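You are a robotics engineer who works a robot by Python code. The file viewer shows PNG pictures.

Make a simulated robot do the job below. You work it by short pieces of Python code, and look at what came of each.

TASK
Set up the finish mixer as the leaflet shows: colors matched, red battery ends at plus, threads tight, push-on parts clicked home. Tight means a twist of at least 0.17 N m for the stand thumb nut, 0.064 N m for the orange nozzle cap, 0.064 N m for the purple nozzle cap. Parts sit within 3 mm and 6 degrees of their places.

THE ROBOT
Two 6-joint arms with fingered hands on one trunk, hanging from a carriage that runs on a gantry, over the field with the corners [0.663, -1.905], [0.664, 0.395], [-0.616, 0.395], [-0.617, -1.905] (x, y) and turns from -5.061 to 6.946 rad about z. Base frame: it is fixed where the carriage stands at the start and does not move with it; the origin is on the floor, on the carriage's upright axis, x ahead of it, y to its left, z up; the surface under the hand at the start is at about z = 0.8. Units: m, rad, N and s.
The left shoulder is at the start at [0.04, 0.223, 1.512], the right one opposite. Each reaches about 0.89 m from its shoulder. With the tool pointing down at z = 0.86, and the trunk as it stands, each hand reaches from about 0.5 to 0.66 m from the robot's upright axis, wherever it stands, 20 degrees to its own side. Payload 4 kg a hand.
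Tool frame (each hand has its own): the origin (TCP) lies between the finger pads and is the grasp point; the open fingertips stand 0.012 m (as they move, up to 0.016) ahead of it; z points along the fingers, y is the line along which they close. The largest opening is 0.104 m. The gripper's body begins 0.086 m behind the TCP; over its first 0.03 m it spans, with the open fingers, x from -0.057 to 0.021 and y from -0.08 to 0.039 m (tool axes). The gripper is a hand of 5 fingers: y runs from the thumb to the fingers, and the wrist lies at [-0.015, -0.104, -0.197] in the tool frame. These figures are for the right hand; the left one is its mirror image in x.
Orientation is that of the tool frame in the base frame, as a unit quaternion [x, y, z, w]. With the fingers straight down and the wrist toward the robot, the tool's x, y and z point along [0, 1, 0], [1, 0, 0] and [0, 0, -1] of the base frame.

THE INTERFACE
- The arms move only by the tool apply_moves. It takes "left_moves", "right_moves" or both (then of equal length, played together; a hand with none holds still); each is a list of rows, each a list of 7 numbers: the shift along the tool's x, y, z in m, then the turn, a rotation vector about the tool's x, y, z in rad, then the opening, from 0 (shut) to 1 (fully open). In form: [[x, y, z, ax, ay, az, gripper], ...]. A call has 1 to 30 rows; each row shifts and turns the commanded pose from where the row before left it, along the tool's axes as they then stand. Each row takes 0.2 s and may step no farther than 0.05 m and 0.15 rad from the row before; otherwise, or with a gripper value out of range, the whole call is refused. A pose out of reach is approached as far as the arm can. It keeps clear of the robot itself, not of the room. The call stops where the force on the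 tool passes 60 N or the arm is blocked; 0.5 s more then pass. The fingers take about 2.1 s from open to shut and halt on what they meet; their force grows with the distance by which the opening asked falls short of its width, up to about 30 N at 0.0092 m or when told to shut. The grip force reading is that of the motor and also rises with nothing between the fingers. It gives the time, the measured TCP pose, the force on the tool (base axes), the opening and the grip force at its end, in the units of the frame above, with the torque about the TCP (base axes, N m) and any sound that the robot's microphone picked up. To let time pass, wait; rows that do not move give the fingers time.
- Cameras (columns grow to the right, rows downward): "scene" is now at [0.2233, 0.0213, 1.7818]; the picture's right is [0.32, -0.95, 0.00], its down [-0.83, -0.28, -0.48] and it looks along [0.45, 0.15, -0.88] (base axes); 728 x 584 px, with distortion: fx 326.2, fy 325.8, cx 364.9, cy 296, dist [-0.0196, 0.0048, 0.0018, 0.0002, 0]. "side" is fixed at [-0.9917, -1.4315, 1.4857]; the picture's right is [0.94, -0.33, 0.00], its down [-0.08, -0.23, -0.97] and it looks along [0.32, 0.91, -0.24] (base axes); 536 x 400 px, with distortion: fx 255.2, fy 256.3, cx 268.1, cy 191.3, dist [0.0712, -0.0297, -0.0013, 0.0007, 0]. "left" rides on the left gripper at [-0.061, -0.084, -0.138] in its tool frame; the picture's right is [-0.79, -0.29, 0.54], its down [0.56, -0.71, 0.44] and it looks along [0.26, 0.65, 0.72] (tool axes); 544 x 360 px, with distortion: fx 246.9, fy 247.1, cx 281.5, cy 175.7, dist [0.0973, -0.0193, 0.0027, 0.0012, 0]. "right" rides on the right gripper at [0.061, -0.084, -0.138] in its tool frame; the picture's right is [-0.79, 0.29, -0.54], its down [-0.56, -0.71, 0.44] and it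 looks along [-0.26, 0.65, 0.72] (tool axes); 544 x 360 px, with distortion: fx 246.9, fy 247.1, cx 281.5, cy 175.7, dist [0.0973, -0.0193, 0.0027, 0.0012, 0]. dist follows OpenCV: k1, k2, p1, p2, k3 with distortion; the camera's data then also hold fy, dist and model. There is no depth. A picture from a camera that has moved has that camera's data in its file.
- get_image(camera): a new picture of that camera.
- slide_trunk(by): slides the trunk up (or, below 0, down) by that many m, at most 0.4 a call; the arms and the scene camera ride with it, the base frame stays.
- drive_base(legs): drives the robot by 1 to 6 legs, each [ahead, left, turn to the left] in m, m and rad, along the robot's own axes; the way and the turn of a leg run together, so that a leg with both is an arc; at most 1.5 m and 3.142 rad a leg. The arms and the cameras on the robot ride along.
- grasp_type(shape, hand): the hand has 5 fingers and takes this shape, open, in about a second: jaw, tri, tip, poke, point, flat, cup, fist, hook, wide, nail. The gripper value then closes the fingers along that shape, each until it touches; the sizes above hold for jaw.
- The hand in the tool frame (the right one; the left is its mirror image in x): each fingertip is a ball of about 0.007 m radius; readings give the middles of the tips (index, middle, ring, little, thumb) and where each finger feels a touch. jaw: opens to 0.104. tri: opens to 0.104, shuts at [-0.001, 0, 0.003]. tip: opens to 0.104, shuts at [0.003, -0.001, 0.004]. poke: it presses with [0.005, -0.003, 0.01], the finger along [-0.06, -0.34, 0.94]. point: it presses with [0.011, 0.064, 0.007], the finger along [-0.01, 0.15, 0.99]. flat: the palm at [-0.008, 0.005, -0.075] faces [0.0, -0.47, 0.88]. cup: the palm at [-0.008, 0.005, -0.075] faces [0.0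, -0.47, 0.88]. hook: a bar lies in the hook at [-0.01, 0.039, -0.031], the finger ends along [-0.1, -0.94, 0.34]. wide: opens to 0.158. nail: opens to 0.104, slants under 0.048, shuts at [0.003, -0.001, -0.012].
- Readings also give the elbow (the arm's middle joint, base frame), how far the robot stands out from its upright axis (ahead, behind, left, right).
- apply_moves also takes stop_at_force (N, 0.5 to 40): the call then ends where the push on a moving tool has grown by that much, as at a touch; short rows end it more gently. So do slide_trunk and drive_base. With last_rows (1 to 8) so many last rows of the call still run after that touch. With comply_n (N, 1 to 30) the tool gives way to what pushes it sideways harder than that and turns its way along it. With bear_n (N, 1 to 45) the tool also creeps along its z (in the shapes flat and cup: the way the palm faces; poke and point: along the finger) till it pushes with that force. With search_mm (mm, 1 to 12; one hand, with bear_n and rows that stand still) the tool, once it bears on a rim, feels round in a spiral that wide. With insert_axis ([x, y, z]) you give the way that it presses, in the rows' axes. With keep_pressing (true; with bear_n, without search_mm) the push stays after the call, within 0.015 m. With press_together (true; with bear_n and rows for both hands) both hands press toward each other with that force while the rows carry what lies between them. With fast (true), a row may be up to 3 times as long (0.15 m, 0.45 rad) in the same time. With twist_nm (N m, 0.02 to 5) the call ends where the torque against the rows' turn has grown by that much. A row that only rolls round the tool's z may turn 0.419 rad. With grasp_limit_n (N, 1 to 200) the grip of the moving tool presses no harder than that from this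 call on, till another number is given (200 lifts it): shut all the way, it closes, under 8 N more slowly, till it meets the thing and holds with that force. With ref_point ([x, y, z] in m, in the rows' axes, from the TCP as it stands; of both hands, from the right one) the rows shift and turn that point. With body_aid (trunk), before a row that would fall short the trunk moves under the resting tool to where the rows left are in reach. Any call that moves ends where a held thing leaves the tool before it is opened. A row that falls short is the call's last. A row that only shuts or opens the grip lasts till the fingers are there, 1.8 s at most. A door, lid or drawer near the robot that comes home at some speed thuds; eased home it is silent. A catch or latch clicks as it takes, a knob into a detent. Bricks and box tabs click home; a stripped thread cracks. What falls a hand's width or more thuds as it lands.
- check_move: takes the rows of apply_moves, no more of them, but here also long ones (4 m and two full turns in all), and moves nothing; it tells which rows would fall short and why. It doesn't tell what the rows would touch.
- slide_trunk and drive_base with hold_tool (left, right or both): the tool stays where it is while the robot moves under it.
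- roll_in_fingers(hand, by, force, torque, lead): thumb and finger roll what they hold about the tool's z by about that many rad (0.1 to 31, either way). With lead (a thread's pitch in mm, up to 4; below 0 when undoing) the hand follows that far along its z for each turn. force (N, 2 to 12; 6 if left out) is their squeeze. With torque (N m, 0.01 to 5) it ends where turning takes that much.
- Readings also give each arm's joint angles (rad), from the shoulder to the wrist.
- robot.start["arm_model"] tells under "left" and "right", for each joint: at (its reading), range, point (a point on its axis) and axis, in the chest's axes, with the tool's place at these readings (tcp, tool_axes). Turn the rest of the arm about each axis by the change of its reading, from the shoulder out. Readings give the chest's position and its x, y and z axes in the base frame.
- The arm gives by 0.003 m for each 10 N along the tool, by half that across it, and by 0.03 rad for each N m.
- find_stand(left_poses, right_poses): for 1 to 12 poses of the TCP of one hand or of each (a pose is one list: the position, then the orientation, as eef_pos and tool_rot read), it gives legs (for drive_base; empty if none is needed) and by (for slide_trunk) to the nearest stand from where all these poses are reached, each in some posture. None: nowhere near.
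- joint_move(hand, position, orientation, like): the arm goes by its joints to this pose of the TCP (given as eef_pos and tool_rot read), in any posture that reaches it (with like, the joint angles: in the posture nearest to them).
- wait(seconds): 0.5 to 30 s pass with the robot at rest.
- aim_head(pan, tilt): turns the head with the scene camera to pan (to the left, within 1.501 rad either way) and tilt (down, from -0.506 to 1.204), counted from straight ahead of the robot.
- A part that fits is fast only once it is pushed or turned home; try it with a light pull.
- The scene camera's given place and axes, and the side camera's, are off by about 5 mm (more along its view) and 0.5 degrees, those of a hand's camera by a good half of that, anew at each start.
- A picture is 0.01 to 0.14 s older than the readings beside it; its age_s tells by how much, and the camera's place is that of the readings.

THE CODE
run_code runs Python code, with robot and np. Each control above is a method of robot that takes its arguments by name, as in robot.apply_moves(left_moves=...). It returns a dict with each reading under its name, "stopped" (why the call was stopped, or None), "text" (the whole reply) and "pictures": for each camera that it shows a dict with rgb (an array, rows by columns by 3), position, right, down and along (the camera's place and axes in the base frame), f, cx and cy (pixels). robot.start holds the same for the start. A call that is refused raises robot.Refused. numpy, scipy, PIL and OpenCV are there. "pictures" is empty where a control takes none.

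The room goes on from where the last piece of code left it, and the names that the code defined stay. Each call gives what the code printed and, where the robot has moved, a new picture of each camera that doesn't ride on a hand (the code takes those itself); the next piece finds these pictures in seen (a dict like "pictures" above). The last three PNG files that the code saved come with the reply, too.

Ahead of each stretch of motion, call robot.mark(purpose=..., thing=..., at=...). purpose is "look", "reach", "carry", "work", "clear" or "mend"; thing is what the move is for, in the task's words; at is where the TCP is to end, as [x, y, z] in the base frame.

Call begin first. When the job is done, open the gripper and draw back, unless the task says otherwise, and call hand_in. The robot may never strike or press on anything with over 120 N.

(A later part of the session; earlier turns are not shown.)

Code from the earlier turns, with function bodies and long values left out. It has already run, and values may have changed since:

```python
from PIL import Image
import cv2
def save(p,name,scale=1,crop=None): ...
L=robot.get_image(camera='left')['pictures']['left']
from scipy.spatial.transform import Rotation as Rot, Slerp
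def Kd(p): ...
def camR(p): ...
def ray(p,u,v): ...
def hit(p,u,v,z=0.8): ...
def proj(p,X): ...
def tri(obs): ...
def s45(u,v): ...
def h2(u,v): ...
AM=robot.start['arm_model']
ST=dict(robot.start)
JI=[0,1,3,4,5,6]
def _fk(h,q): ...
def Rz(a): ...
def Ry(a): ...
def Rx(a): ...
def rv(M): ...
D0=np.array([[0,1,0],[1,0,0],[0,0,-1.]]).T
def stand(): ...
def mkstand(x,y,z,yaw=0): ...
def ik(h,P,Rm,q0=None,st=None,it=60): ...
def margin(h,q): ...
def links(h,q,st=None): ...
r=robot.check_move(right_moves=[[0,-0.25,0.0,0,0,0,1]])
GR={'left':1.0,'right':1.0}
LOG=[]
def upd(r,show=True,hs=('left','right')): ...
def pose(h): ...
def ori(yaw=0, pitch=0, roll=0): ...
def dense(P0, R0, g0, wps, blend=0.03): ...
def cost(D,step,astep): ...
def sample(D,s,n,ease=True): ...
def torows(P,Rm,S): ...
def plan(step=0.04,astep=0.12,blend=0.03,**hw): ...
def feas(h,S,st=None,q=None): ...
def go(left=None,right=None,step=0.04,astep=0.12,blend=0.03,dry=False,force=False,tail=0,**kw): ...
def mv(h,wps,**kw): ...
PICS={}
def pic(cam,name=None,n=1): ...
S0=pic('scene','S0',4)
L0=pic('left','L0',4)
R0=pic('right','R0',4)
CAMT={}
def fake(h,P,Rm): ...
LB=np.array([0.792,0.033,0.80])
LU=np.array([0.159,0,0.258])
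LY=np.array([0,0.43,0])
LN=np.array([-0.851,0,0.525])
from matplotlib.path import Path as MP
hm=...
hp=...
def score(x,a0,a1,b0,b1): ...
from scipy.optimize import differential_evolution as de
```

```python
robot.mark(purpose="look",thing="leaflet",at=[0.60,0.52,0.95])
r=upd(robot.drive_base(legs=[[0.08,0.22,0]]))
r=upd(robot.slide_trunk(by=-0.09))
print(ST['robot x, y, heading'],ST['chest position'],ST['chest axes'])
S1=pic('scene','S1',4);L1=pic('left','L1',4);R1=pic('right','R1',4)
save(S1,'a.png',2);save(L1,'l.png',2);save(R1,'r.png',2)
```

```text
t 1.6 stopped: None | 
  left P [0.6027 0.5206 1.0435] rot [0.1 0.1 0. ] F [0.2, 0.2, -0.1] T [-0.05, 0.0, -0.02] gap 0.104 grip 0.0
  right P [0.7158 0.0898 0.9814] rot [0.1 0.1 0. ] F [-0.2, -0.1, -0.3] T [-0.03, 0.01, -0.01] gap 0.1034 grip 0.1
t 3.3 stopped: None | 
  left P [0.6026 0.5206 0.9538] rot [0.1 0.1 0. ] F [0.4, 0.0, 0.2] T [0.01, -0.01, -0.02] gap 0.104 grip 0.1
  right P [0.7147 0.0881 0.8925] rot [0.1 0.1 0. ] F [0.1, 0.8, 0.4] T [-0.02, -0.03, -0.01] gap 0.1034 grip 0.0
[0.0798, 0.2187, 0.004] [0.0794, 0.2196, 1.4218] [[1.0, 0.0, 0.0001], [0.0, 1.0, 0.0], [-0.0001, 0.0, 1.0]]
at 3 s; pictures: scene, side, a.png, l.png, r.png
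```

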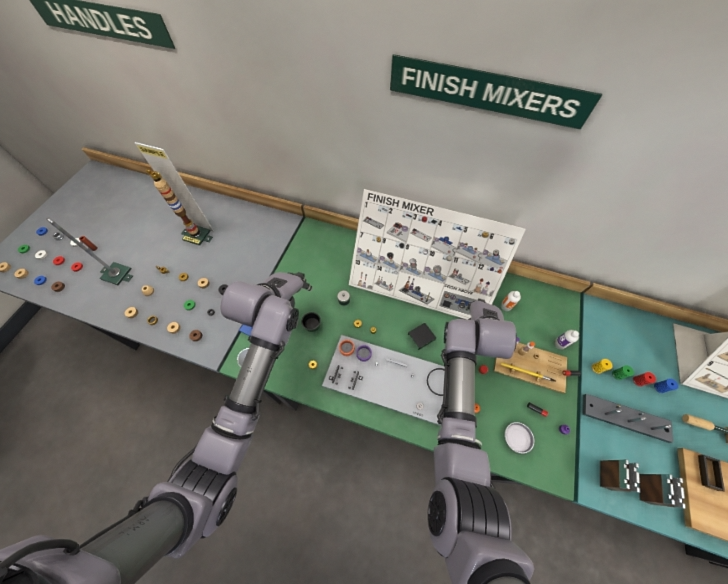

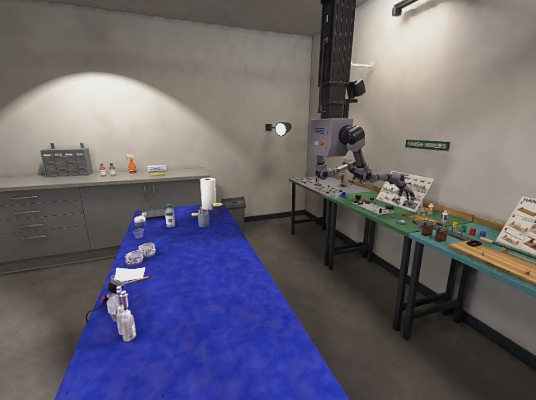

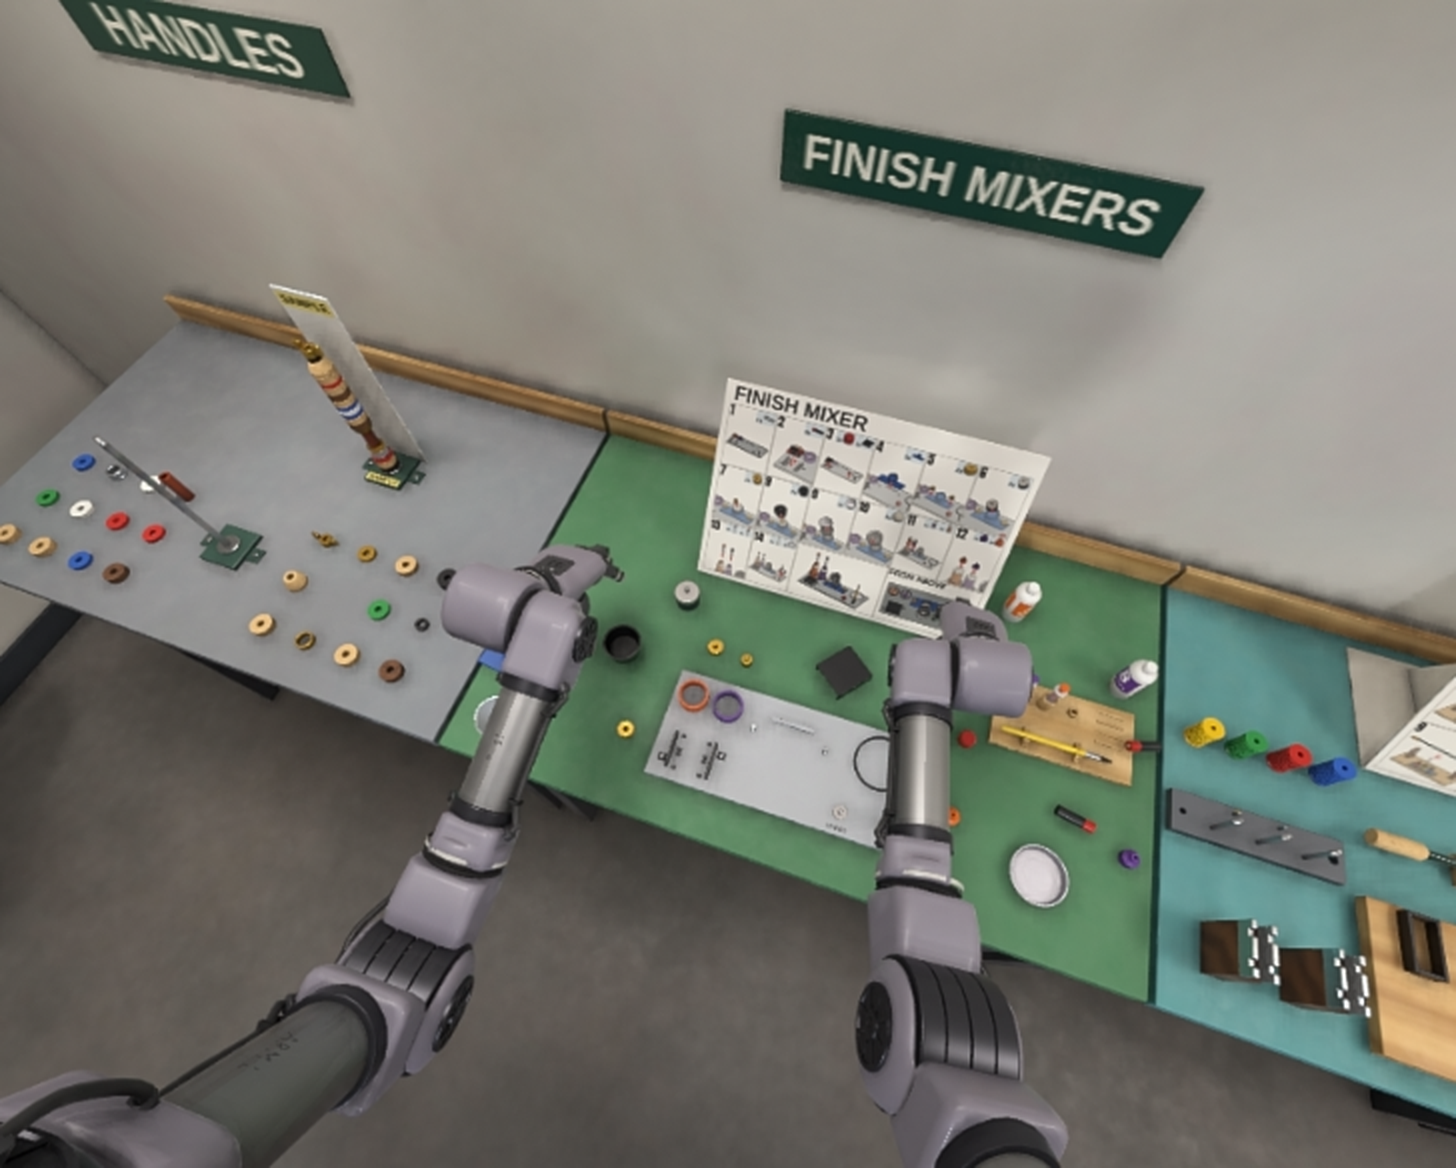

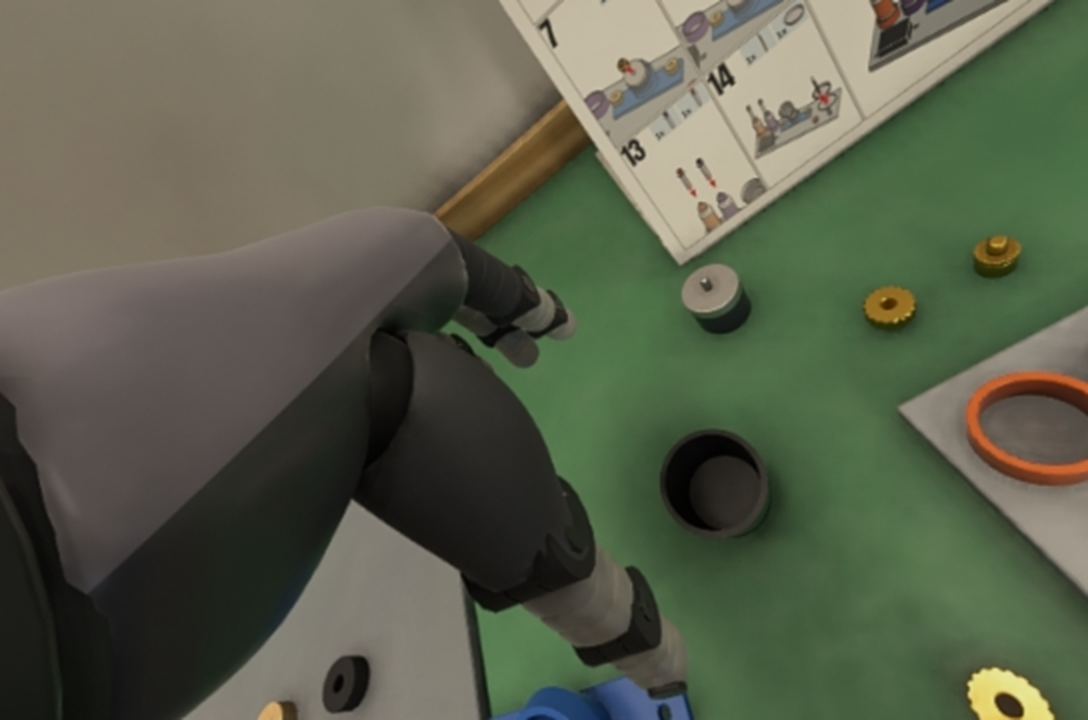

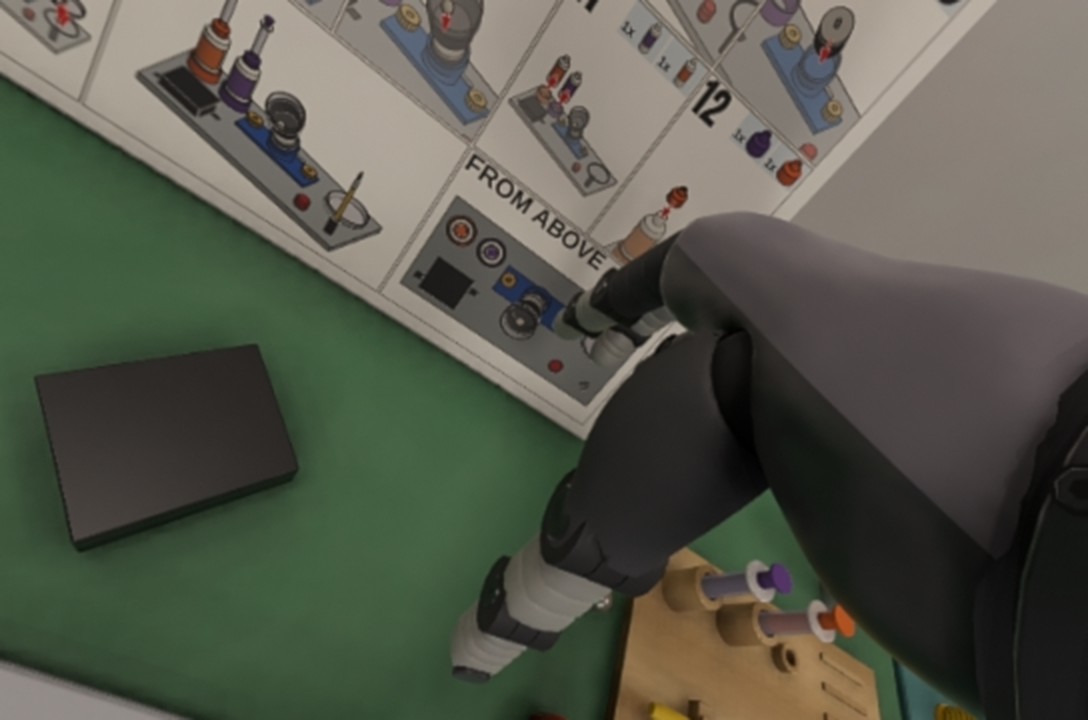

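```python
print('BR',tri([(S0,*s45(1031,243)),(L0,*h2(878,121)),(R0,*h2(302,229)),(R1,*h2(584,439))]))
print('BL',tri([(S0,*s45(518,98)),(L0,*h2(511,386)),(L1,*h2(681,264)),(S1,*h2(697,569))]))
print('TL',tri([(S0,295+78/7-.5,170+48/7-.5),(L0,*h2(288,152)),(S1,*h2(729,378))]))
print('TR',tri([(S0,295+1003/7-.5,170+270/7-.5),(S1,*h2(1050,458))]))
print('A top',tri([(S0,*s45(1153,125)),(R0,*h2(464,150)),(S1,*h2(1035,587))]))
print('syr P',tri([(S0,*s45(1131,292)),(R0,*h2(390,287)),(R1,*h2(780,578))]))
print('syr O',tri([(S0,*s45(1188,308)),(R0,*h2(449,326)),(R1,*h2(845,622))]))
PL,RL=np.array([0.745,0.46,0.95]),ori(16,20,-33)
PR,RR=np.array([0.745,0.05,0.95]),ori(-16,20,33)
for h,P,Rm in(('left',PL,RL),('right',PR,RR)):
    p=fake(h,P,Rm);print(p['position'])
    print(proj(p,[LB+LY*a+LU*b for a in(0.03,0.5,0.97) for b in(0.05,0.88)]).round())
    H=P+(hp*[1 if h=='left' else -1,1,1])@Rm.T;print(((H-LB)@LN).min(),H[:,2].min())
go(left=[(PL,RL)],right=[(PR,RR)],dry=True)
```

```text
BR (array([0.7915, 0.0325, 0.7987]), [0.0053, 0.0031, 0.0017, 0.0009])
BL (array([0.786 , 0.455 , 0.8022]), [0.0084, 0.0065, 0.007, 0.0049])
TL (array([0.9473, 0.4609, 1.059 ]), [0.0029, 0.0009, 0.002])
TR (array([0.9315, 0.0367, 1.0739]), [0.0024, 0.0024])
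A top (array([ 0.8716, -0.0262,  0.8815]), [0.0015, 0.001, 0.0013])
syr P (array([ 0.7356, -0.0434,  0.8737]), [0.003, 0.0026, 0.0007])
syr O (array([ 0.7345, -0.083 ,  0.8757]), [0.0028, 0.0026, 0.0003])
[0.614  0.4485 1.0588]
[[758. 270.]
 [707.   5.]
 [513. 281.]
 [476.  39.]
 [309. 289.]
 [287.  69.]]
0.06669979655463114 0.9192037249574937
[0.6128 0.0623 1.0601]
[[ 266.  290.]
 [ 288.   73.]
 [  68.  281.]
 [ 104.   44.]
 [-173.  271.]
 [-122.    8.]]
0.06669979655463114 0.9192037249574937
left 7 rows {'err': 0.0, 'marg': 0.48, 'sing': np.float64(0.53), 'dq': np.float64(0.13), 'q': array([ 0.32,  0.08,  0.  ,  1.29,  0.51, -0.53,  0.11])}
right 7 rows {'err': 0.0, 'marg': 0.16, 'sing': np.float64(0.51), 'dq': np.float64(0.11), 'q': array([ 0.31, -0.08,  0.  ,  1.29,  0.3 , -0.51,  0.18])}
at 3 s; pictures: scene, side
```

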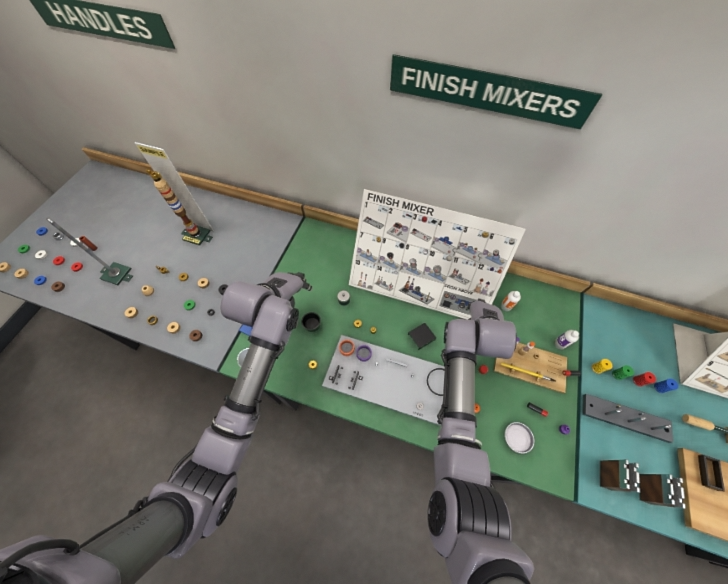

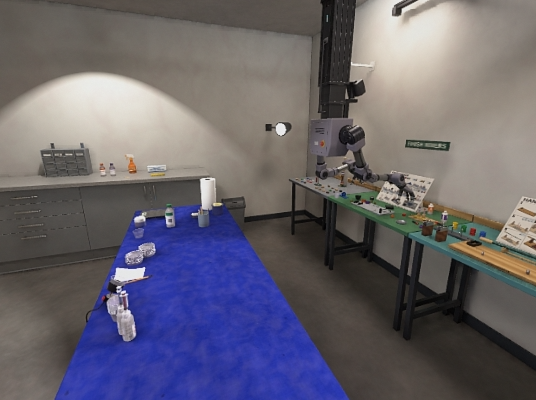

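```python
PL=np.array([0.768,0.465,0.94]);PR=np.array([0.768,0.04,0.94])
robot.mark(purpose="look",thing="leaflet",at=list(PL))
go(left=[(PL,RL)],right=[(PR,RR)])
L2=pic('left','L2',8);R2=pic('right','R2',8);S2=pic('scene','S2',4)
def rect(p,O,U,V,w,h,interp=cv2.INTER_CUBIC):
    a,b=np.meshgrid(np.linspace(0,1,w),np.linspace(0,1,h))
    X=O+a.reshape(-1,1)*U+b.reshape(-1,1)*V
    K,d=Kd(p);Xc=(X-p['position'])@camR(p);x=Xc[:,0]/Xc[:,2];y=Xc[:,1]/Xc[:,2];r2=x*x+y*y
    k=1+d[0]*r2+d[1]*r2*r2
    u=K[0,0]*(x*k+2*d[2]*x*y+d[3]*(r2+2*x*x))+K[0,2];v=K[1,1]*(y*k+d[2]*(r2+2*y*y)+2*d[3]*x*y)+K[1,2]
    bad=(Xc[:,2]<=0.01)|(r2>3);u[bad]=-99
    return cv2.remap(p['rgb'],u.reshape(h,w).astype(np.float32),v.reshape(h,w).astype(np.float32),interp)
def enh(im,g=1.0,sh=0.8,s=3):
    f=im.astype(np.float32);f=f+sh*(f-cv2.GaussianBlur(f,(0,0),s));f=np.clip(f/np.percentile(f,99.5),0,1)**g
    return (f*255).astype(np.uint8)
save(enh(rect(L2,LB+LU+LY*1.0,-LY*0.56,-LU,1100,1380),0.8),'l.png')
save(enh(rect(R2,LB+LU+LY*0.56,-LY*0.56,-LU,1100,1380),0.8),'r.png')
```

```text
t 5.1 stopped: None | left joints allow a turn about the tool's z of: [0.873, -1.92] | right joints allow a turn about the tool's z of: [1.92, -1.047]
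  left P [0.768  0.4643 0.939 ] rot [-30.1 -24.    9.5] F [-0.3, -0.2, 0.8] T [0.03, -0.02, -0.01] gap 0.104 grip 0.1
  right P [0.7674 0.0394 0.9381] rot [ 29.7 -23.9  -9.4] F [0.2, 1.1, -0.6] T [0.03, 0.03, -0.02] gap 0.1036 grip 0.1
at 5 s; pictures: scene, side, l.png, r.png
```

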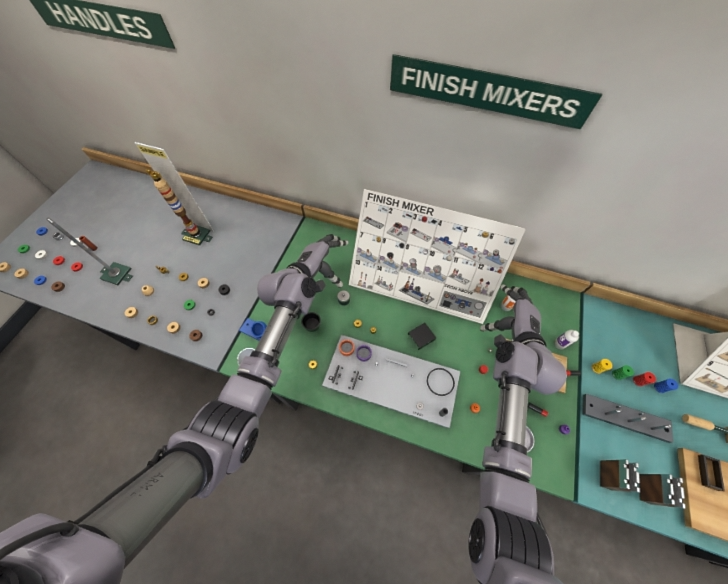

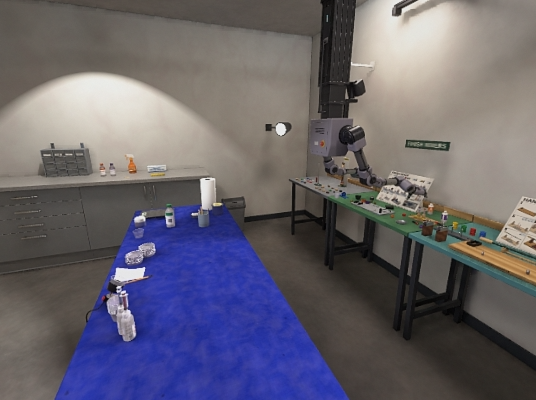

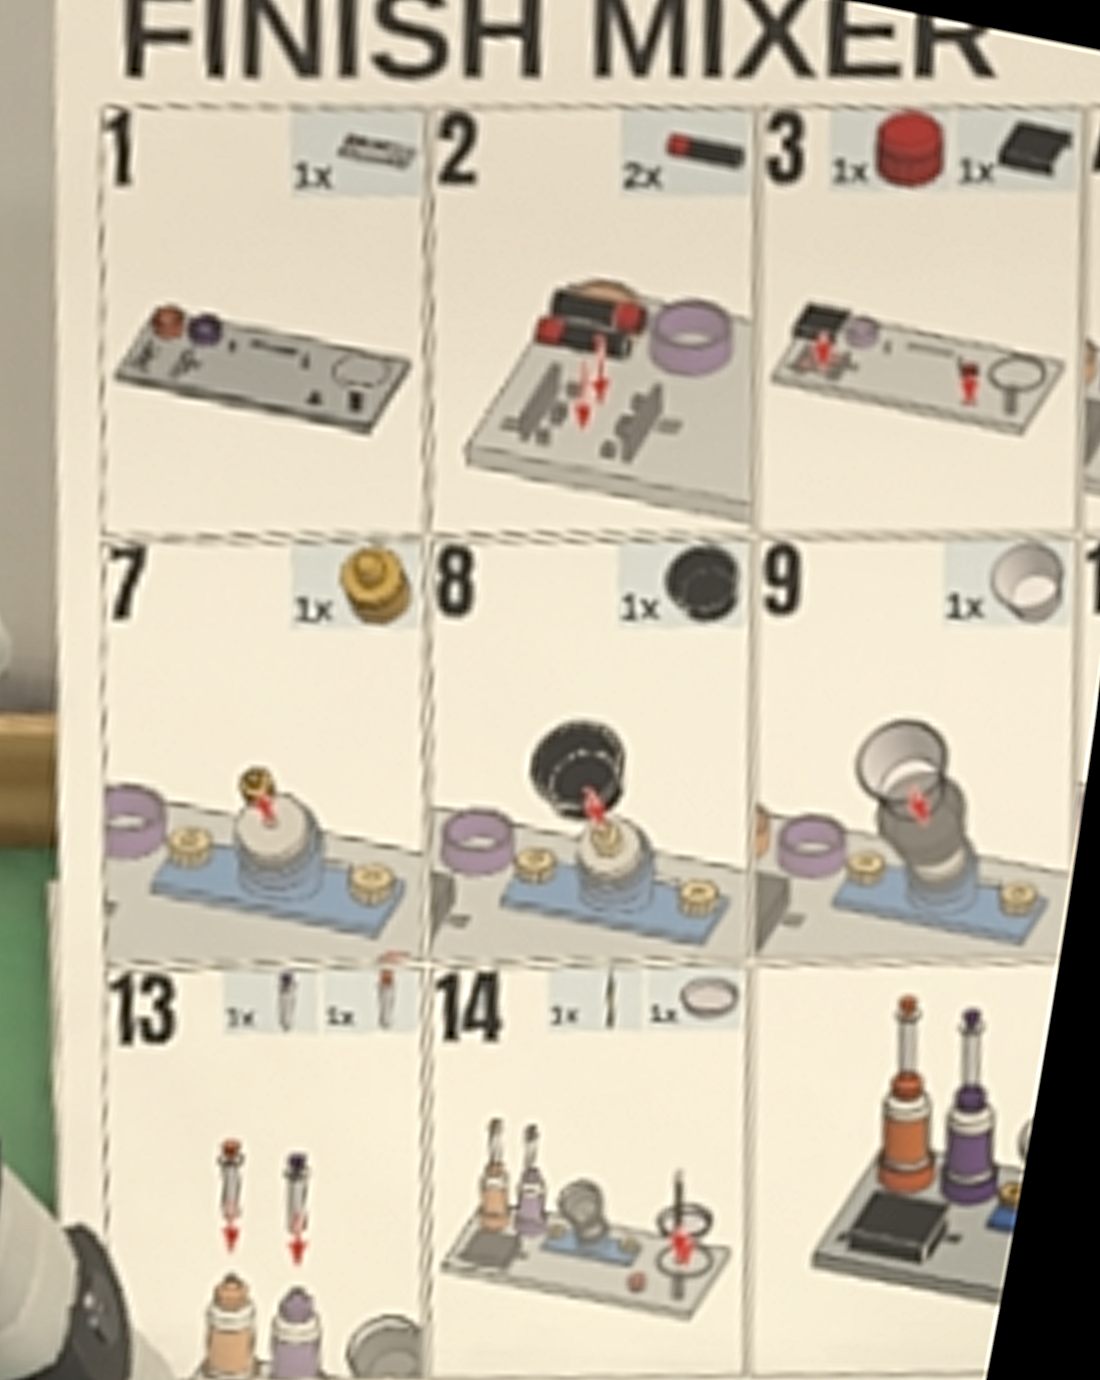

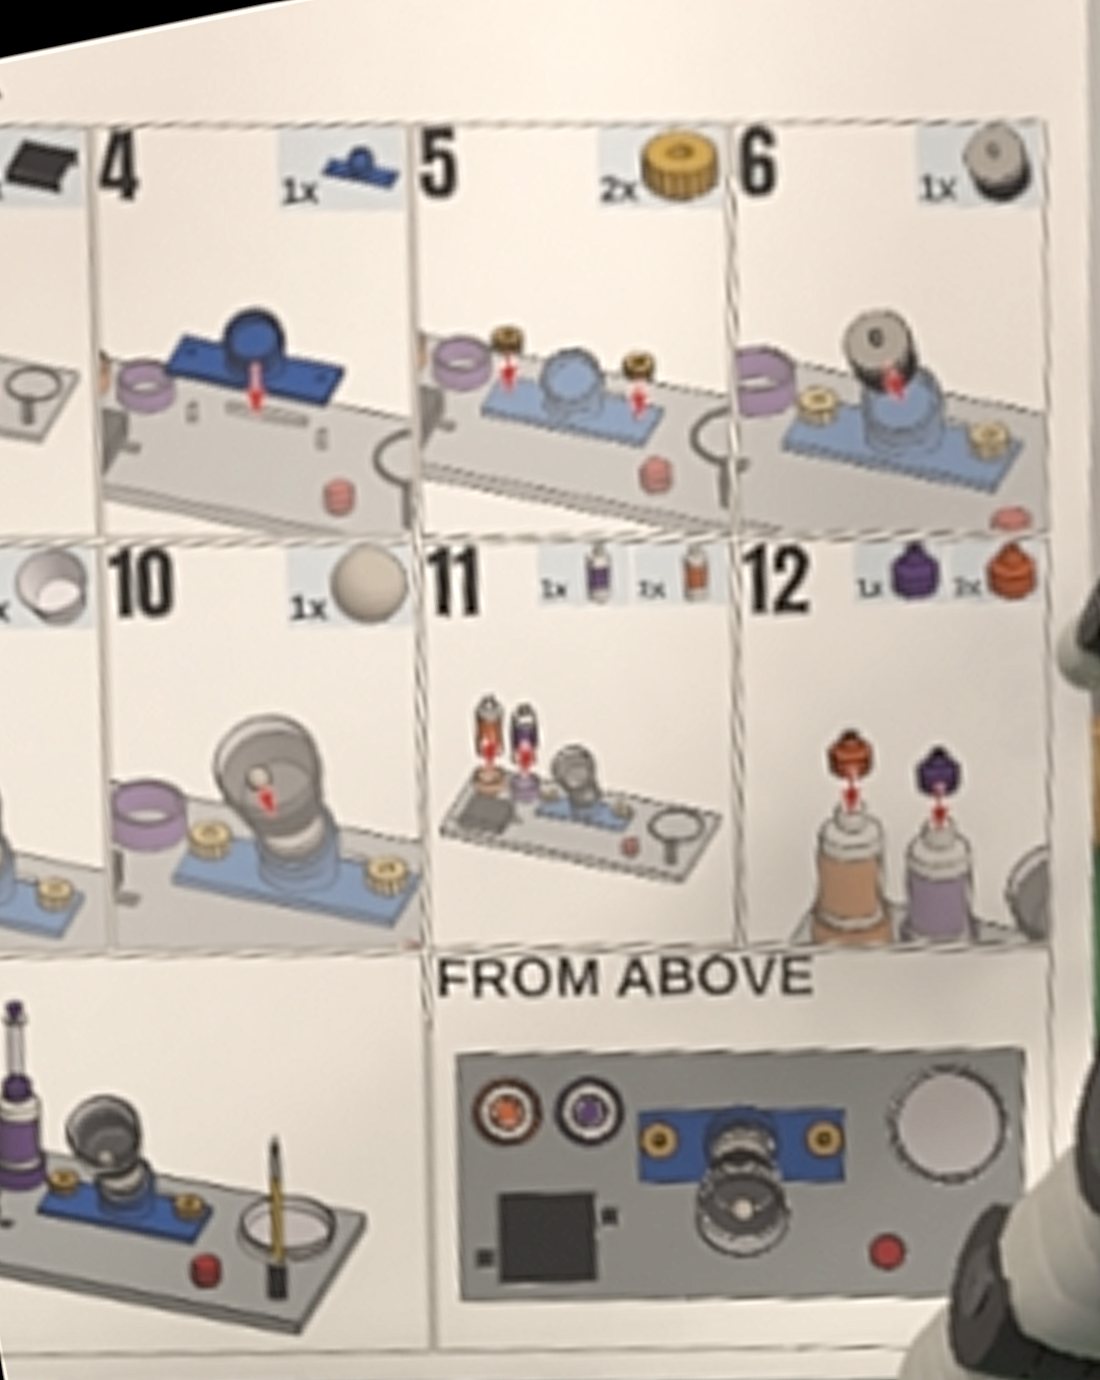

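```python
from scipy.optimize import least_squares
OBS=[]  # (picname, landmark, u, v, sigma)
def norm(im,s):
    g=cv2.cvtColor(im,cv2.COLOR_RGB2GRAY).astype(np.float32);g=cv2.GaussianBlur(g,(0,0),s)
    m=cv2.GaussianBlur(g,(0,0),25);d=g-m;sd=np.sqrt(cv2.GaussianBlur(d*d,(0,0),25))+3
    return d/sd
O_=LB+LU*1.06+LY*1.0;U_=-LY;V_=-LU*1.06;W_,H_=860,640
ref=norm(rect(S2,O_,U_,V_,W_,H_),1.5)
pts=[(x,y) for x in range(60,820,60) for y in range(70,600,60)]
def lp(x,y): return O_+U_*x/(W_-1)+V_*y/(H_-1)
def inhand(cam,u,v):
    if cam=='scene': return False
    if cam=='right': u=563-u
    return cv2.pointPolygonTest(hm,(float(u),float(v)),True)>-12
cnt={}
for nm in('S0','S1','L0','L1','L2','R0','R1','R2'):
    p=PICS[nm];im=norm(rect(p,O_,U_,V_,W_,H_),1.5 if nm[0]=='S' else 3)
    good=[]
    for (x,y) in pts:
        w=32;s=26
        if x-w-s<0 or y-w-s<0 or x+w+s>=W_ or y+w+s>=H_: continue
        cs=proj(p,[lp(x+a,y+b) for a in(-w-10,w+10) for b in(-w-10,w+10)])
        hh,ww=p['rgb'].shape[:2]
        if any(u<2 or v<2 or u>ww-3 or v>hh-3 or inhand(p['cam'],u,v) for u,v in cs): continue
        c=cv2.matchTemplate(im[y-w-s:y+w+s+1,x-w-s:x+w+s+1],ref[y-w:y+w+1,x-w:x+w+1],cv2.TM_CCOEFF_NORMED)
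        j,i=np.unravel_index(c.argmax(),c.shape)
        if c.max()<0.8 or min(i,j)==0 or max(i,j)==2*s: continue
        dx=0.5*(c[j,i-1]-c[j,i+1])/(c[j,i-1]-2*c[j,i]+c[j,i+1]);dy=0.5*(c[j-1,i]-c[j+1,i])/(c[j-1,i]-2*c[j,i]+c[j+1,i])
        u,v=proj(p,lp(x+i-s+dx,y+j-s+dy));good.append((nm,'lf%d_%d'%(x,y),u,v,1.0))
    cnt[nm]=len(good);OBS+=good
for k in set(o[1] for o in OBS):
    x,y=map(int,k[2:].split('_'));OBS.append(('S2',k,*proj(S2,lp(x,y)),0.7))
print(cnt)
def grid(p,name,box,scale,step=10):
    x0,y0,x1,y1=box
    a=p['rgb'] if isinstance(p,dict) else p
    M=np.array([[scale,0,-x0*scale],[0,scale,-y0*scale]],float)
    im=Image.fromarray(cv2.warpAffine(a,M,(int((x1-x0)*scale),int((y1-y0)*scale)),flags=cv2.INTER_CUBIC))
    if name: im.save(name)
    return im
from PIL import ImageDraw
grid(S2,'a.png',(230,270,590,470),4)
grid(S1,'b.png',(440,280,600,470),6)
```

```text
{'S0': 117, 'S1': 114, 'L0': 52, 'L1': 11, 'L2': 3, 'R0': 3, 'R1': 13, 'R2': 54}
at 5 s; pictures: a.png, b.png
```

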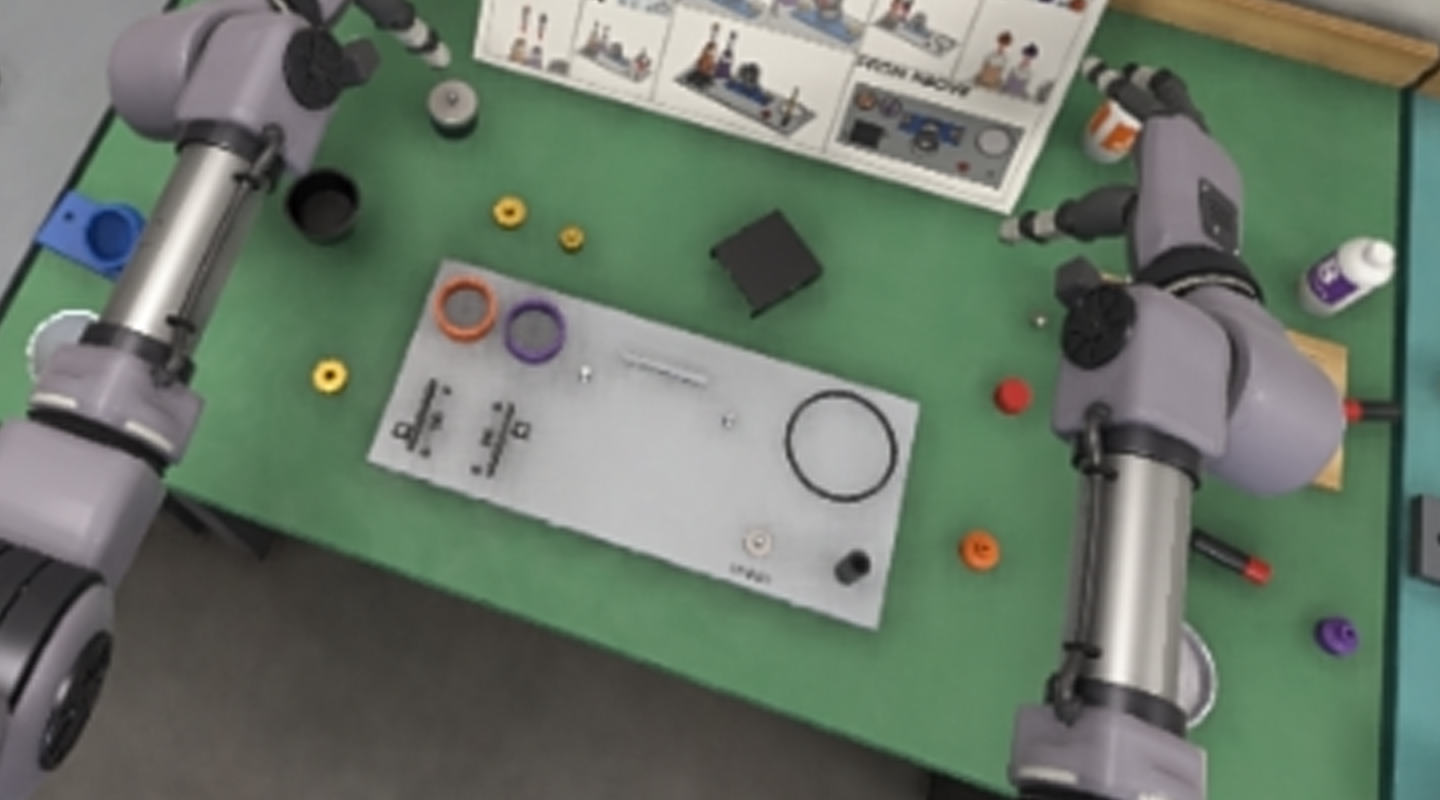

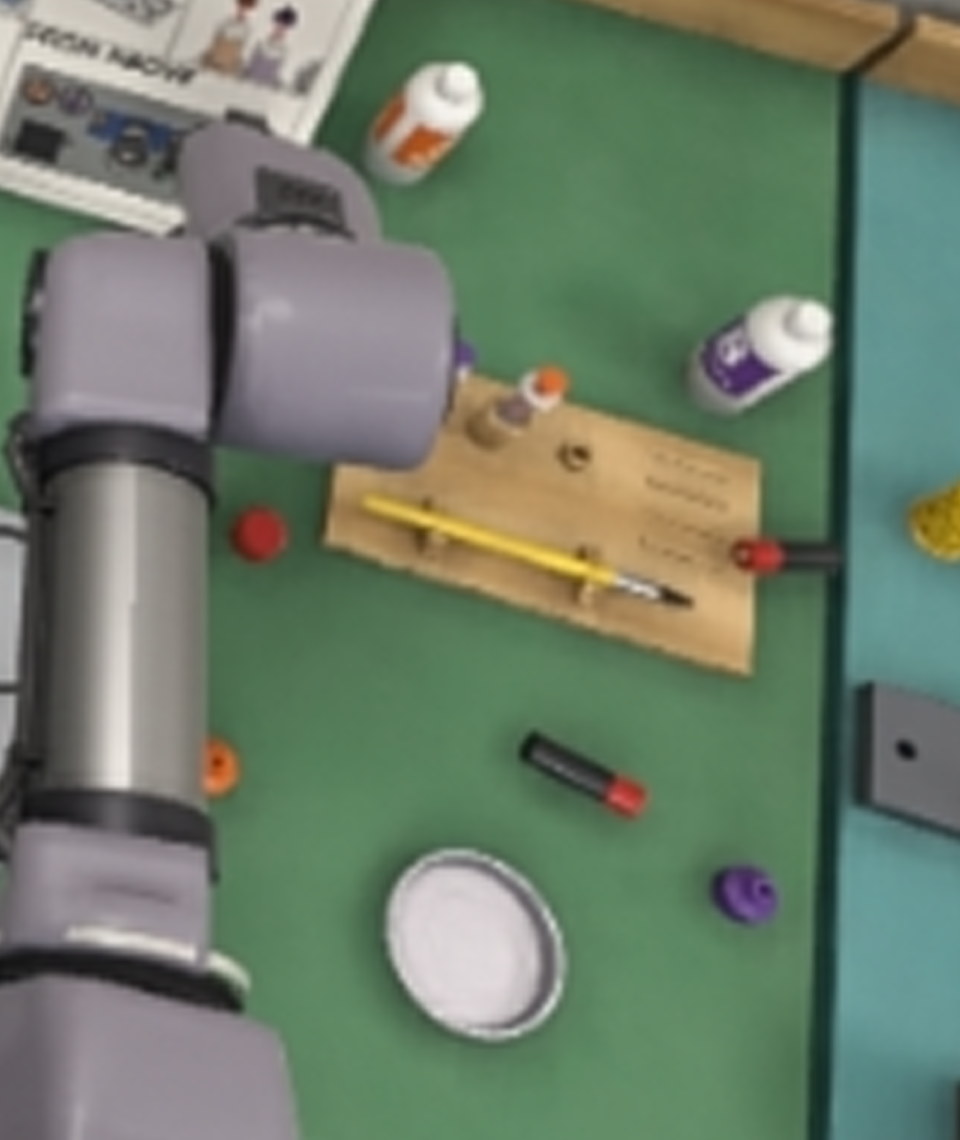

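```python
def leafmatch(nm,s=26,w=32,cam=None,thr=0.78):
    p=PICS[nm] if cam is None else cam
    pad=80
    O2=O_-U_*pad/(W_-1)-V_*pad/(H_-1)
    im=norm(rect(p,O2,U_*(W_-1+2*pad)/(W_-1),V_*(H_-1+2*pad)/(H_-1),W_+2*pad,H_+2*pad),1.5 if nm[0]=='S' else 3)
    good=[]
    for (x,y) in pts:
        X,Y=x+pad,y+pad
        c=cv2.matchTemplate(im[Y-w-s:Y+w+s+1,X-w-s:X+w+s+1],ref[y-w:y+w+1,x-w:x+w+1],cv2.TM_CCOEFF_NORMED)
        j,i=np.unravel_index(c.argmax(),c.shape)
        if c.max()<thr or min(i,j)==0 or max(i,j)==2*s: continue
        xx,yy=x+i-s,y+j-s
        cs=proj(p,[lp(xx+a,yy+b) for a in(-w,w) for b in(-w,w)]);hh,ww=p['rgb'].shape[:2]
        if any(u<2 or v<2 or u>ww-3 or v>hh-3 or inhand(p['cam'],u,v) for u,v in cs): continue
        Hs=np.array([[2*c[j,i]-c[j,i-1]-c[j,i+1],-(c[j+1,i+1]+c[j-1,i-1]-c[j+1,i-1]-c[j-1,i+1])/4],[0,2*c[j,i]-c[j-1,i]-c[j+1,i]]]);Hs[1,0]=Hs[0,1]
        ev=np.linalg.eigvalsh(Hs)
        if ev[0]<0.2*ev[1]: continue
        d=np.linalg.solve(Hs,[(c[j,i+1]-c[j,i-1])/2,(c[j+1,i]-c[j-1,i])/2])
        u,v=proj(p,lp(xx+d[0],yy+d[1]));good.append((nm,'lf%d_%d'%(x,y),u,v,1.0))
    return good
OBS=[]
for nm in('S0','S1','L0','L1','L2','R0','R1','R2'):
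    g=leafmatch(nm,s=44);print(nm,len(g),end='; ');OBS+=g
for k in set(o[1] for o in OBS):
    x,y=map(int,k[2:].split('_'));OBS.append(('S2',k,*proj(S2,lp(x,y)),0.7))
def add(nm,f,sig=0.7,**d):
    global OBS
    for k,uv in d.items():
        OBS=[o for o in OBS if not(o[0]==nm and o[1]==k)]
        OBS.append((nm,k,*f(*uv),sig))
def G(x0,y0,s): return lambda u,v:(x0+u/s,y0+v/s)
add('S2',G(230,270,4),0.5,pFL=(445,258),pFR=(921,404),pNL=(367,460),pNR=(878,630),nutA=(509,212),nutB=(329,375),ball=(1039,320),knob=(1013,394),motsh=(451,98),spd=(758,541),cov1=(778,209),cov2=(823,268),cov3=(755,313),cov4=(710,254))
add('S0',s45,0.5,pFR=(920,417),pNR=(858,623),nutA=(538,241),ball=(1046,342),knob=(1011,409),motsh=(488,133),spd=(749,541),syP=(1131,292),syO=(1188,308),Atop=(1153,125),rkFL=(1089,293),rkNL=(1056,416),cov1=(800,238),cov2=(839,294),cov4=(730,277))
add('S1',G(440,280,6),0.5,knob=(260,532),syO=(551,381),Atop=(460,78),rkNL=(324,543),rkNR=(752,676),rkFR=(761,461),rkhole=(577,453))
add('L0',h2,0.7,pFR=(1001,254),pNL=(656,721),nutA=(592,439),nutB=(579,679),ball=(998,129),motsh=(9999,0),spd=(1051,480),cov1=(807,265),cov2=(801,335),cov3=(723,334),cov4=(735,269),rkNL=(973,87))
OBS=[o for o in OBS if o[2]<2000]
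add('L1',h2,0.7,pFL=(899,408),nutA=(889,303),nutB=(1009,703),motsh=(705,282))
add('R0',G(-.4,-.4,4),0.7,ball=(546,652),knob=(346,777),syP=(780,573),syO=(897,653),Atop=(930,302),rkFL=(699,588),rkNL=(481,822),rkFR=(1129,866),rkhole=(930,796))
add('R1',h2,0.7,syP=(780,578),syO=(845,622),cov1=(259,345),cov2=(298,468),cov3=(75,543),cov4=(36,377),rkhole=(790,657))
CAL={c:np.zeros(6) for c in('scene','left','right')};PP={};LM={}
def cal(p,nm=None,c6=None,e6=None):
    if 'raw' in p: p=p['raw']
    c6=CAL[p['cam']] if c6 is None else c6
    if e6 is None: e6=PP.get(nm,np.zeros(6))
    M=camR(p);q=dict(p);q['raw']=p
    q['position']=p['position']+M@c6[:3]+e6[:3]
    M=Rot.from_rotvec(e6[3:]).as_matrix()@M@Rot.from_rotvec(c6[3:]).as_matrix()
    q.update(right=M[:,0],down=M[:,1],along=M[:,2]);return q
def C(nm): return cal(PICS[nm],nm)
ZP={}
def ba(show=True):
    from collections import Counter
    from scipy.sparse import lil_matrix
    cn=Counter(o[1] for o in OBS);ob=[o for o in OBS if cn[o[1]]>=2]
    lms=sorted(set(o[1] for o in ob));ps=sorted(set(o[0] for o in ob));cams=['scene','left','right']
    for k in lms:
        LM[k]=tri([(C(o[0]),o[2],o[3]) for o in ob if o[1]==k])[0]
    li={k:i for i,k in enumerate(lms)};n0=18+6*len(ps)
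    x0=np.r_[np.concatenate([CAL[c] for c in cams]),np.concatenate([PP.get(p,np.zeros(6)) for p in ps]),np.concatenate([LM[k] for k in lms])]
    grp={p:[o for o in ob if o[0]==p] for p in ps}
    idx={p:np.array([li[o[1]] for o in grp[p]]) for p in ps};uv={p:np.array([o[2:4] for o in grp[p]]) for p in ps};sg={p:np.array([o[4] for o in grp[p]])[:,None] for p in ps}
    sc_=np.r_[[.005]*3,[.009]*3,[.003]*3,[.005]*3,[.003]*3,[.005]*3,np.tile([.0006]*3+[.0015]*3,len(ps))]
    zp=[(li[k],a,v,s) for (k,a),(v,s) in ZP.items() if k in li]
    def f(x):
        X=x[n0:].reshape(-1,3);r=[]
        for j,p in enumerate(ps):
            ci=cams.index(PICS[p]['cam']);q=cal(PICS[p],None,x[6*ci:6*ci+6],x[18+6*j:24+6*j])
            d=((proj(q,X[idx[p]]).reshape(-1,2)-uv[p])/sg[p]).ravel()
            r.append(np.sign(d)*np.sqrt(2*(np.sqrt(1+d*d)-1)+1e-14))
        return np.r_[np.concatenate(r),x[:n0]/sc_,[(X[i,a]-v)/s for i,a,v,s in zp]]
    m=len(f(x0));Sp=lil_matrix((m,len(x0)),dtype=int);k=0
    for j,p in enumerate(ps):
        ci=cams.index(PICS[p]['cam'])
        for i in idx[p]:
            Sp[k:k+2,6*ci:6*ci+6]=1;Sp[k:k+2,18+6*j:24+6*j]=1;Sp[k:k+2,n0+3*i:n0+3*i+3]=1;k+=2
    for i in range(n0): Sp[k+i,i]=1
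    for t,(i,a,v,s) in enumerate(zp): Sp[k+n0+t,n0+3*i+a]=1
    from scipy.optimize._numdiff import approx_derivative,group_columns
    Sp=Sp.tocsr();gr=group_columns(Sp);x=x0;lam=1.0
    for it in range(40):
        r=f(x);J=approx_derivative(f,x,method='3-point',abs_step=1e-6,sparsity=(Sp,gr));A=(J.T@J).toarray();g=J.T@r
        while True:
            dx=-np.linalg.solve(A+lam*np.eye(len(x)),g)
            if (f(x+dx)**2).sum()<=(r**2).sum() or lam>1e12: break
            lam*=10
        x=x+dx;lam=max(lam/10,1e-3)
        if np.abs(dx).max()<2e-6: break
    cov=np.sqrt(np.diag(np.linalg.inv(A)))
    for i,c in enumerate(cams): CAL[c]=x[6*i:6*i+6]
    for j,p in enumerate(ps): PP[p]=x[18+6*j:24+6*j]
    for k_,i in li.items(): LM[k_]=x[n0+3*i:n0+3*i+3]
    if show:
        for i,c in enumerate(cams): print(c,CAL[c],'sd',cov[6*i:6*i+6])
        for p in ps:
            d=proj(C(p),np.array([LM[o[1]] for o in grp[p]])).reshape(-1,2)-uv[p];e=np.linalg.norm(d,axis=1)
            print(p,len(e),'med %.2f'%np.median(e),(PP[p]*1000).round(1),[(o[1],round(float(a),1)) for o,a in zip(grp[p],e) if a>1.5 and o[1][:2]!='lf'])
ba()
for k,v in LM.items():
    if k[:2]!='lf': print(k,v)
```

```text
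S0 102; S1 104; L0 53; L1 10; L2 47; R0 4; R1 14; R2 54; scene [ 0.0023 -0.0029  0.008  -0.0062  0.0019 -0.0092] sd [0.003  0.0036 0.0021 0.0037 0.0031 0.0025]
left [-0.0034  0.0007  0.0002  0.0065  0.0004 -0.0013] sd [0.0015 0.0015 0.0016 0.0034 0.0031 0.0025]
right [ 0.0023 -0.0003 -0.005   0.0046 -0.0044  0.0024] sd [0.0015 0.0014 0.0016 0.0036 0.0036 0.0024]
L0 64 med 0.09 [-0.  -0.2  0.  -0.9 -0.3 -0.6] [('cov1', 35.3), ('cov2', 15.1), ('cov3', 36.0), ('cov4', 9.7), ('rkNL', 71.3)]
L1 14 med 0.16 [-0.2  0.3  0.3  0.4 -0.1  0.3] []
L2 47 med 0.10 [ 0.3 -0.  -0.2  0.2  0.1  0.2] []
R0 13 med 0.15 [ 0.2  0.2  0.1  0.3 -0.3  0.1] []
R1 21 med 0.17 [ 0.   0.  -0.2  0.4 -0.1 -0.2] []
R2 54 med 0.07 [-0.4 -0.3  0.  -0.3  0.1  0.3] []
S0 117 med 0.08 [ 0.   0.  -0.  -0.2  0.   0.3] [('cov2', 4.7), ('cov4', 5.4)]
S1 110 med 0.05 [-0.   0.   0.  -0.1  0.1  0.1] []
S2 121 med 0.06 [ 0.1 -0.  -0.1  0.1 -0.1 -0.2] [('pNL', 1.9), ('cov2', 5.7), ('cov4', 9.8)]
Atop [ 0.8685 -0.0248  0.887 ]
ball [0.7118 0.0009 0.8074]
cov1 [0.7251 0.1941 0.828 ]
cov2 [0.7253 0.159  0.7211]
cov3 [0.6493 0.1932 0.8124]
cov4 [0.6691 0.2118 0.876 ]
knob [0.6504 0.0108 0.8141]
motsh [0.7276 0.4475 0.8387]
nutA [0.6654 0.3805 0.8135]
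nutB [0.5106 0.4558 0.8123]
pFL [0.6162 0.4123 0.8114]
pFR [0.6239 0.0694 0.8105]
pNL [0.4718 0.4133 0.8044]
pNR [0.4726 0.0662 0.8112]
rkFL [ 0.7599 -0.0189  0.8113]
rkFR [ 0.7652 -0.211   0.8042]
rkNL [ 0.6579 -0.019   0.8102]
rkhole [ 0.7344 -0.1229  0.8176]
spd [0.4978 0.1519 0.8223]
syO [ 0.7333 -0.0831  0.8789]
syP [ 0.7342 -0.0434  0.8776]
at 5 s; pictures: none, as the robot has not moved
```

```python
OBS=[o for o in OBS if not(o[0]=='L0' and (o[1].startswith('cov') or o[1] in('rkNL','pNL')))]
add('L0',h2,0.7,cov1=(735,269),cov2=(807,265),cov3=(801,335),cov4=(723,334),rkFL=(973,87))
ba()
for k,v in LM.items():
    if k[:2]!='lf': print(k,v,end='; ')
def top(p,x0,x1,y0,y1,z,res=0.001,name=None,step=None,gain=1.0,marks=(),lines=True):
    # map: up = +x, left = +y
    w=int(round((y1-y0)/res))+1;h=int(round((x1-x0)/res))+1
    a=rect(p,np.array([x1,y1,z]),np.array([0,y0-y1,0]),np.array([x0-x1,0,0]),w,h)
    if gain!=1: a=(255*(a/255.)**(1/gain)).astype(np.uint8)
    im=Image.fromarray(a);d=ImageDraw.Draw(im,'RGBA')
    if step is None: step=0.05 if res>=0.0005 else (0.02 if res>0.00016 else 0.01)
    for x in np.arange(np.ceil(x0/step)*step,x1,step):
        v=(x1-x)/res;d.line([(0,v),(w if lines else 12,v)],fill=(255,255,0,70));d.text((2,v-11),'%.3f'%x,fill=(255,255,0,255))
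    for y in np.arange(np.ceil(y0/step)*step,y1,step):
        u=(y1-y)/res;d.line([(u,0),(u,h if lines else 12)],fill=(255,255,0,70));d.text((u+2,2),'%.3f'%y,fill=(255,255,0,255))
    for m in marks:
        u,v=(y1-m[1])/res,(x1-m[0])/res;d.line([(u-5,v),(u+5,v)],fill=(0,255,255,255));d.line([(u,v-5),(u,v+5)],fill=(0,255,255,255))
        if len(m)>2: rr=m[2]/res;d.ellipse([u-rr,v-rr,u+rr,v+rr],outline=(0,255,255,255))
    if name: im.save(name)
    return im
def cat(ims,name,vert=False):
    W=max(i.width for i in ims) if vert else sum(i.width for i in ims);H=sum(i.height for i in ims) if vert else max(i.height for i in ims)
    o=Image.new('RGB',(W,H));k=0
    for i in ims:
        o.paste(i,(0,k) if vert else (k,0));k+=i.height if vert else i.width
    o.save(name)
top(C('S2'),0.42,0.90,-0.28,0.72,0.81,0.00066,'a.png')
cat([top(C('S1'),0.55,0.78,-0.27,-0.05,0.808,0.0004,gain=1.2),top(C('R0'),0.55,0.78,-0.27,-0.05,0.808,0.0004,gain=1.3)],'b.png')
cat([top(C('S2'),0.46,0.63,0.27,0.43,0.812,0.00028),top(C('L0'),0.46,0.63,0.27,0.43,0.812,0.00028)],'c.png')
```

```text
scene [ 0.0011 -0.001   0.0072 -0.0041  0.0027 -0.0085] sd [0.003  0.0036 0.0021 0.0038 0.0031 0.0024]
left [-0.0041  0.0005  0.0012  0.0061  0.0009 -0.0004] sd [0.0015 0.0015 0.0015 0.0033 0.0031 0.0025]
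right [ 0.0023 -0.0001 -0.0051  0.0043 -0.0043  0.0015] sd [0.0015 0.0014 0.0016 0.0036 0.0036 0.0024]
L0 63 med 0.15 [ 0.2 -0.3 -0.  -0.9 -0.4 -0.7] [('cov3', 1.7)]
L1 14 med 0.19 [-0.2  0.3  0.3  0.4 -0.1  0.3] []
L2 47 med 0.09 [ 0.1 -0.  -0.2  0.2  0.2  0.1] []
R0 13 med 0.22 [ 0.1  0.1  0.1  0.3 -0.2 -0.1] []
R1 21 med 0.17 [-0.1  0.  -0.1  0.3  0.1  0.2] []
R2 54 med 0.07 [-0.2 -0.2  0.1 -0.2 -0.   0.1] []
S0 117 med 0.07 [-0.  -0.  -0.  -0.1  0.4 -0. ] []
S1 110 med 0.06 [-0.   0.   0.1 -0.1 -0.   0.3] []
S2 120 med 0.05 [ 0.1 -0.  -0.1  0.1 -0.3 -0.1] []
Atop [ 0.8689 -0.0251  0.8863]; ball [0.7126 0.001  0.8056]; cov1 [0.7295 0.1962 0.8187]; cov2 [0.6946 0.1547 0.8172]; cov3 [0.6489 0.1929 0.8113]; cov4 [0.6844 0.2361 0.8141]; knob [0.6506 0.0109 0.8126]; motsh [0.728  0.4481 0.8386]; nutA [0.666  0.3812 0.8131]; nutB [0.5113 0.4566 0.8119]; pFL [0.6168 0.4131 0.8111]; pFR [0.6246 0.0699 0.8096]; pNL [0.4718 0.4133 0.8044]; pNR [0.4723 0.0667 0.8105]; rkFL [ 0.7619 -0.019   0.8055]; rkFR [ 0.7659 -0.212   0.8025]; rkNL [ 0.6574 -0.0195  0.8084]; rkhole [ 0.7342 -0.1232  0.8176]; spd [0.4987 0.1524 0.8201]; syO [ 0.7331 -0.0832  0.8789]; syP [ 0.734  -0.0436  0.8776];
at 5 s; pictures: a.png, b.png, c.png
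```

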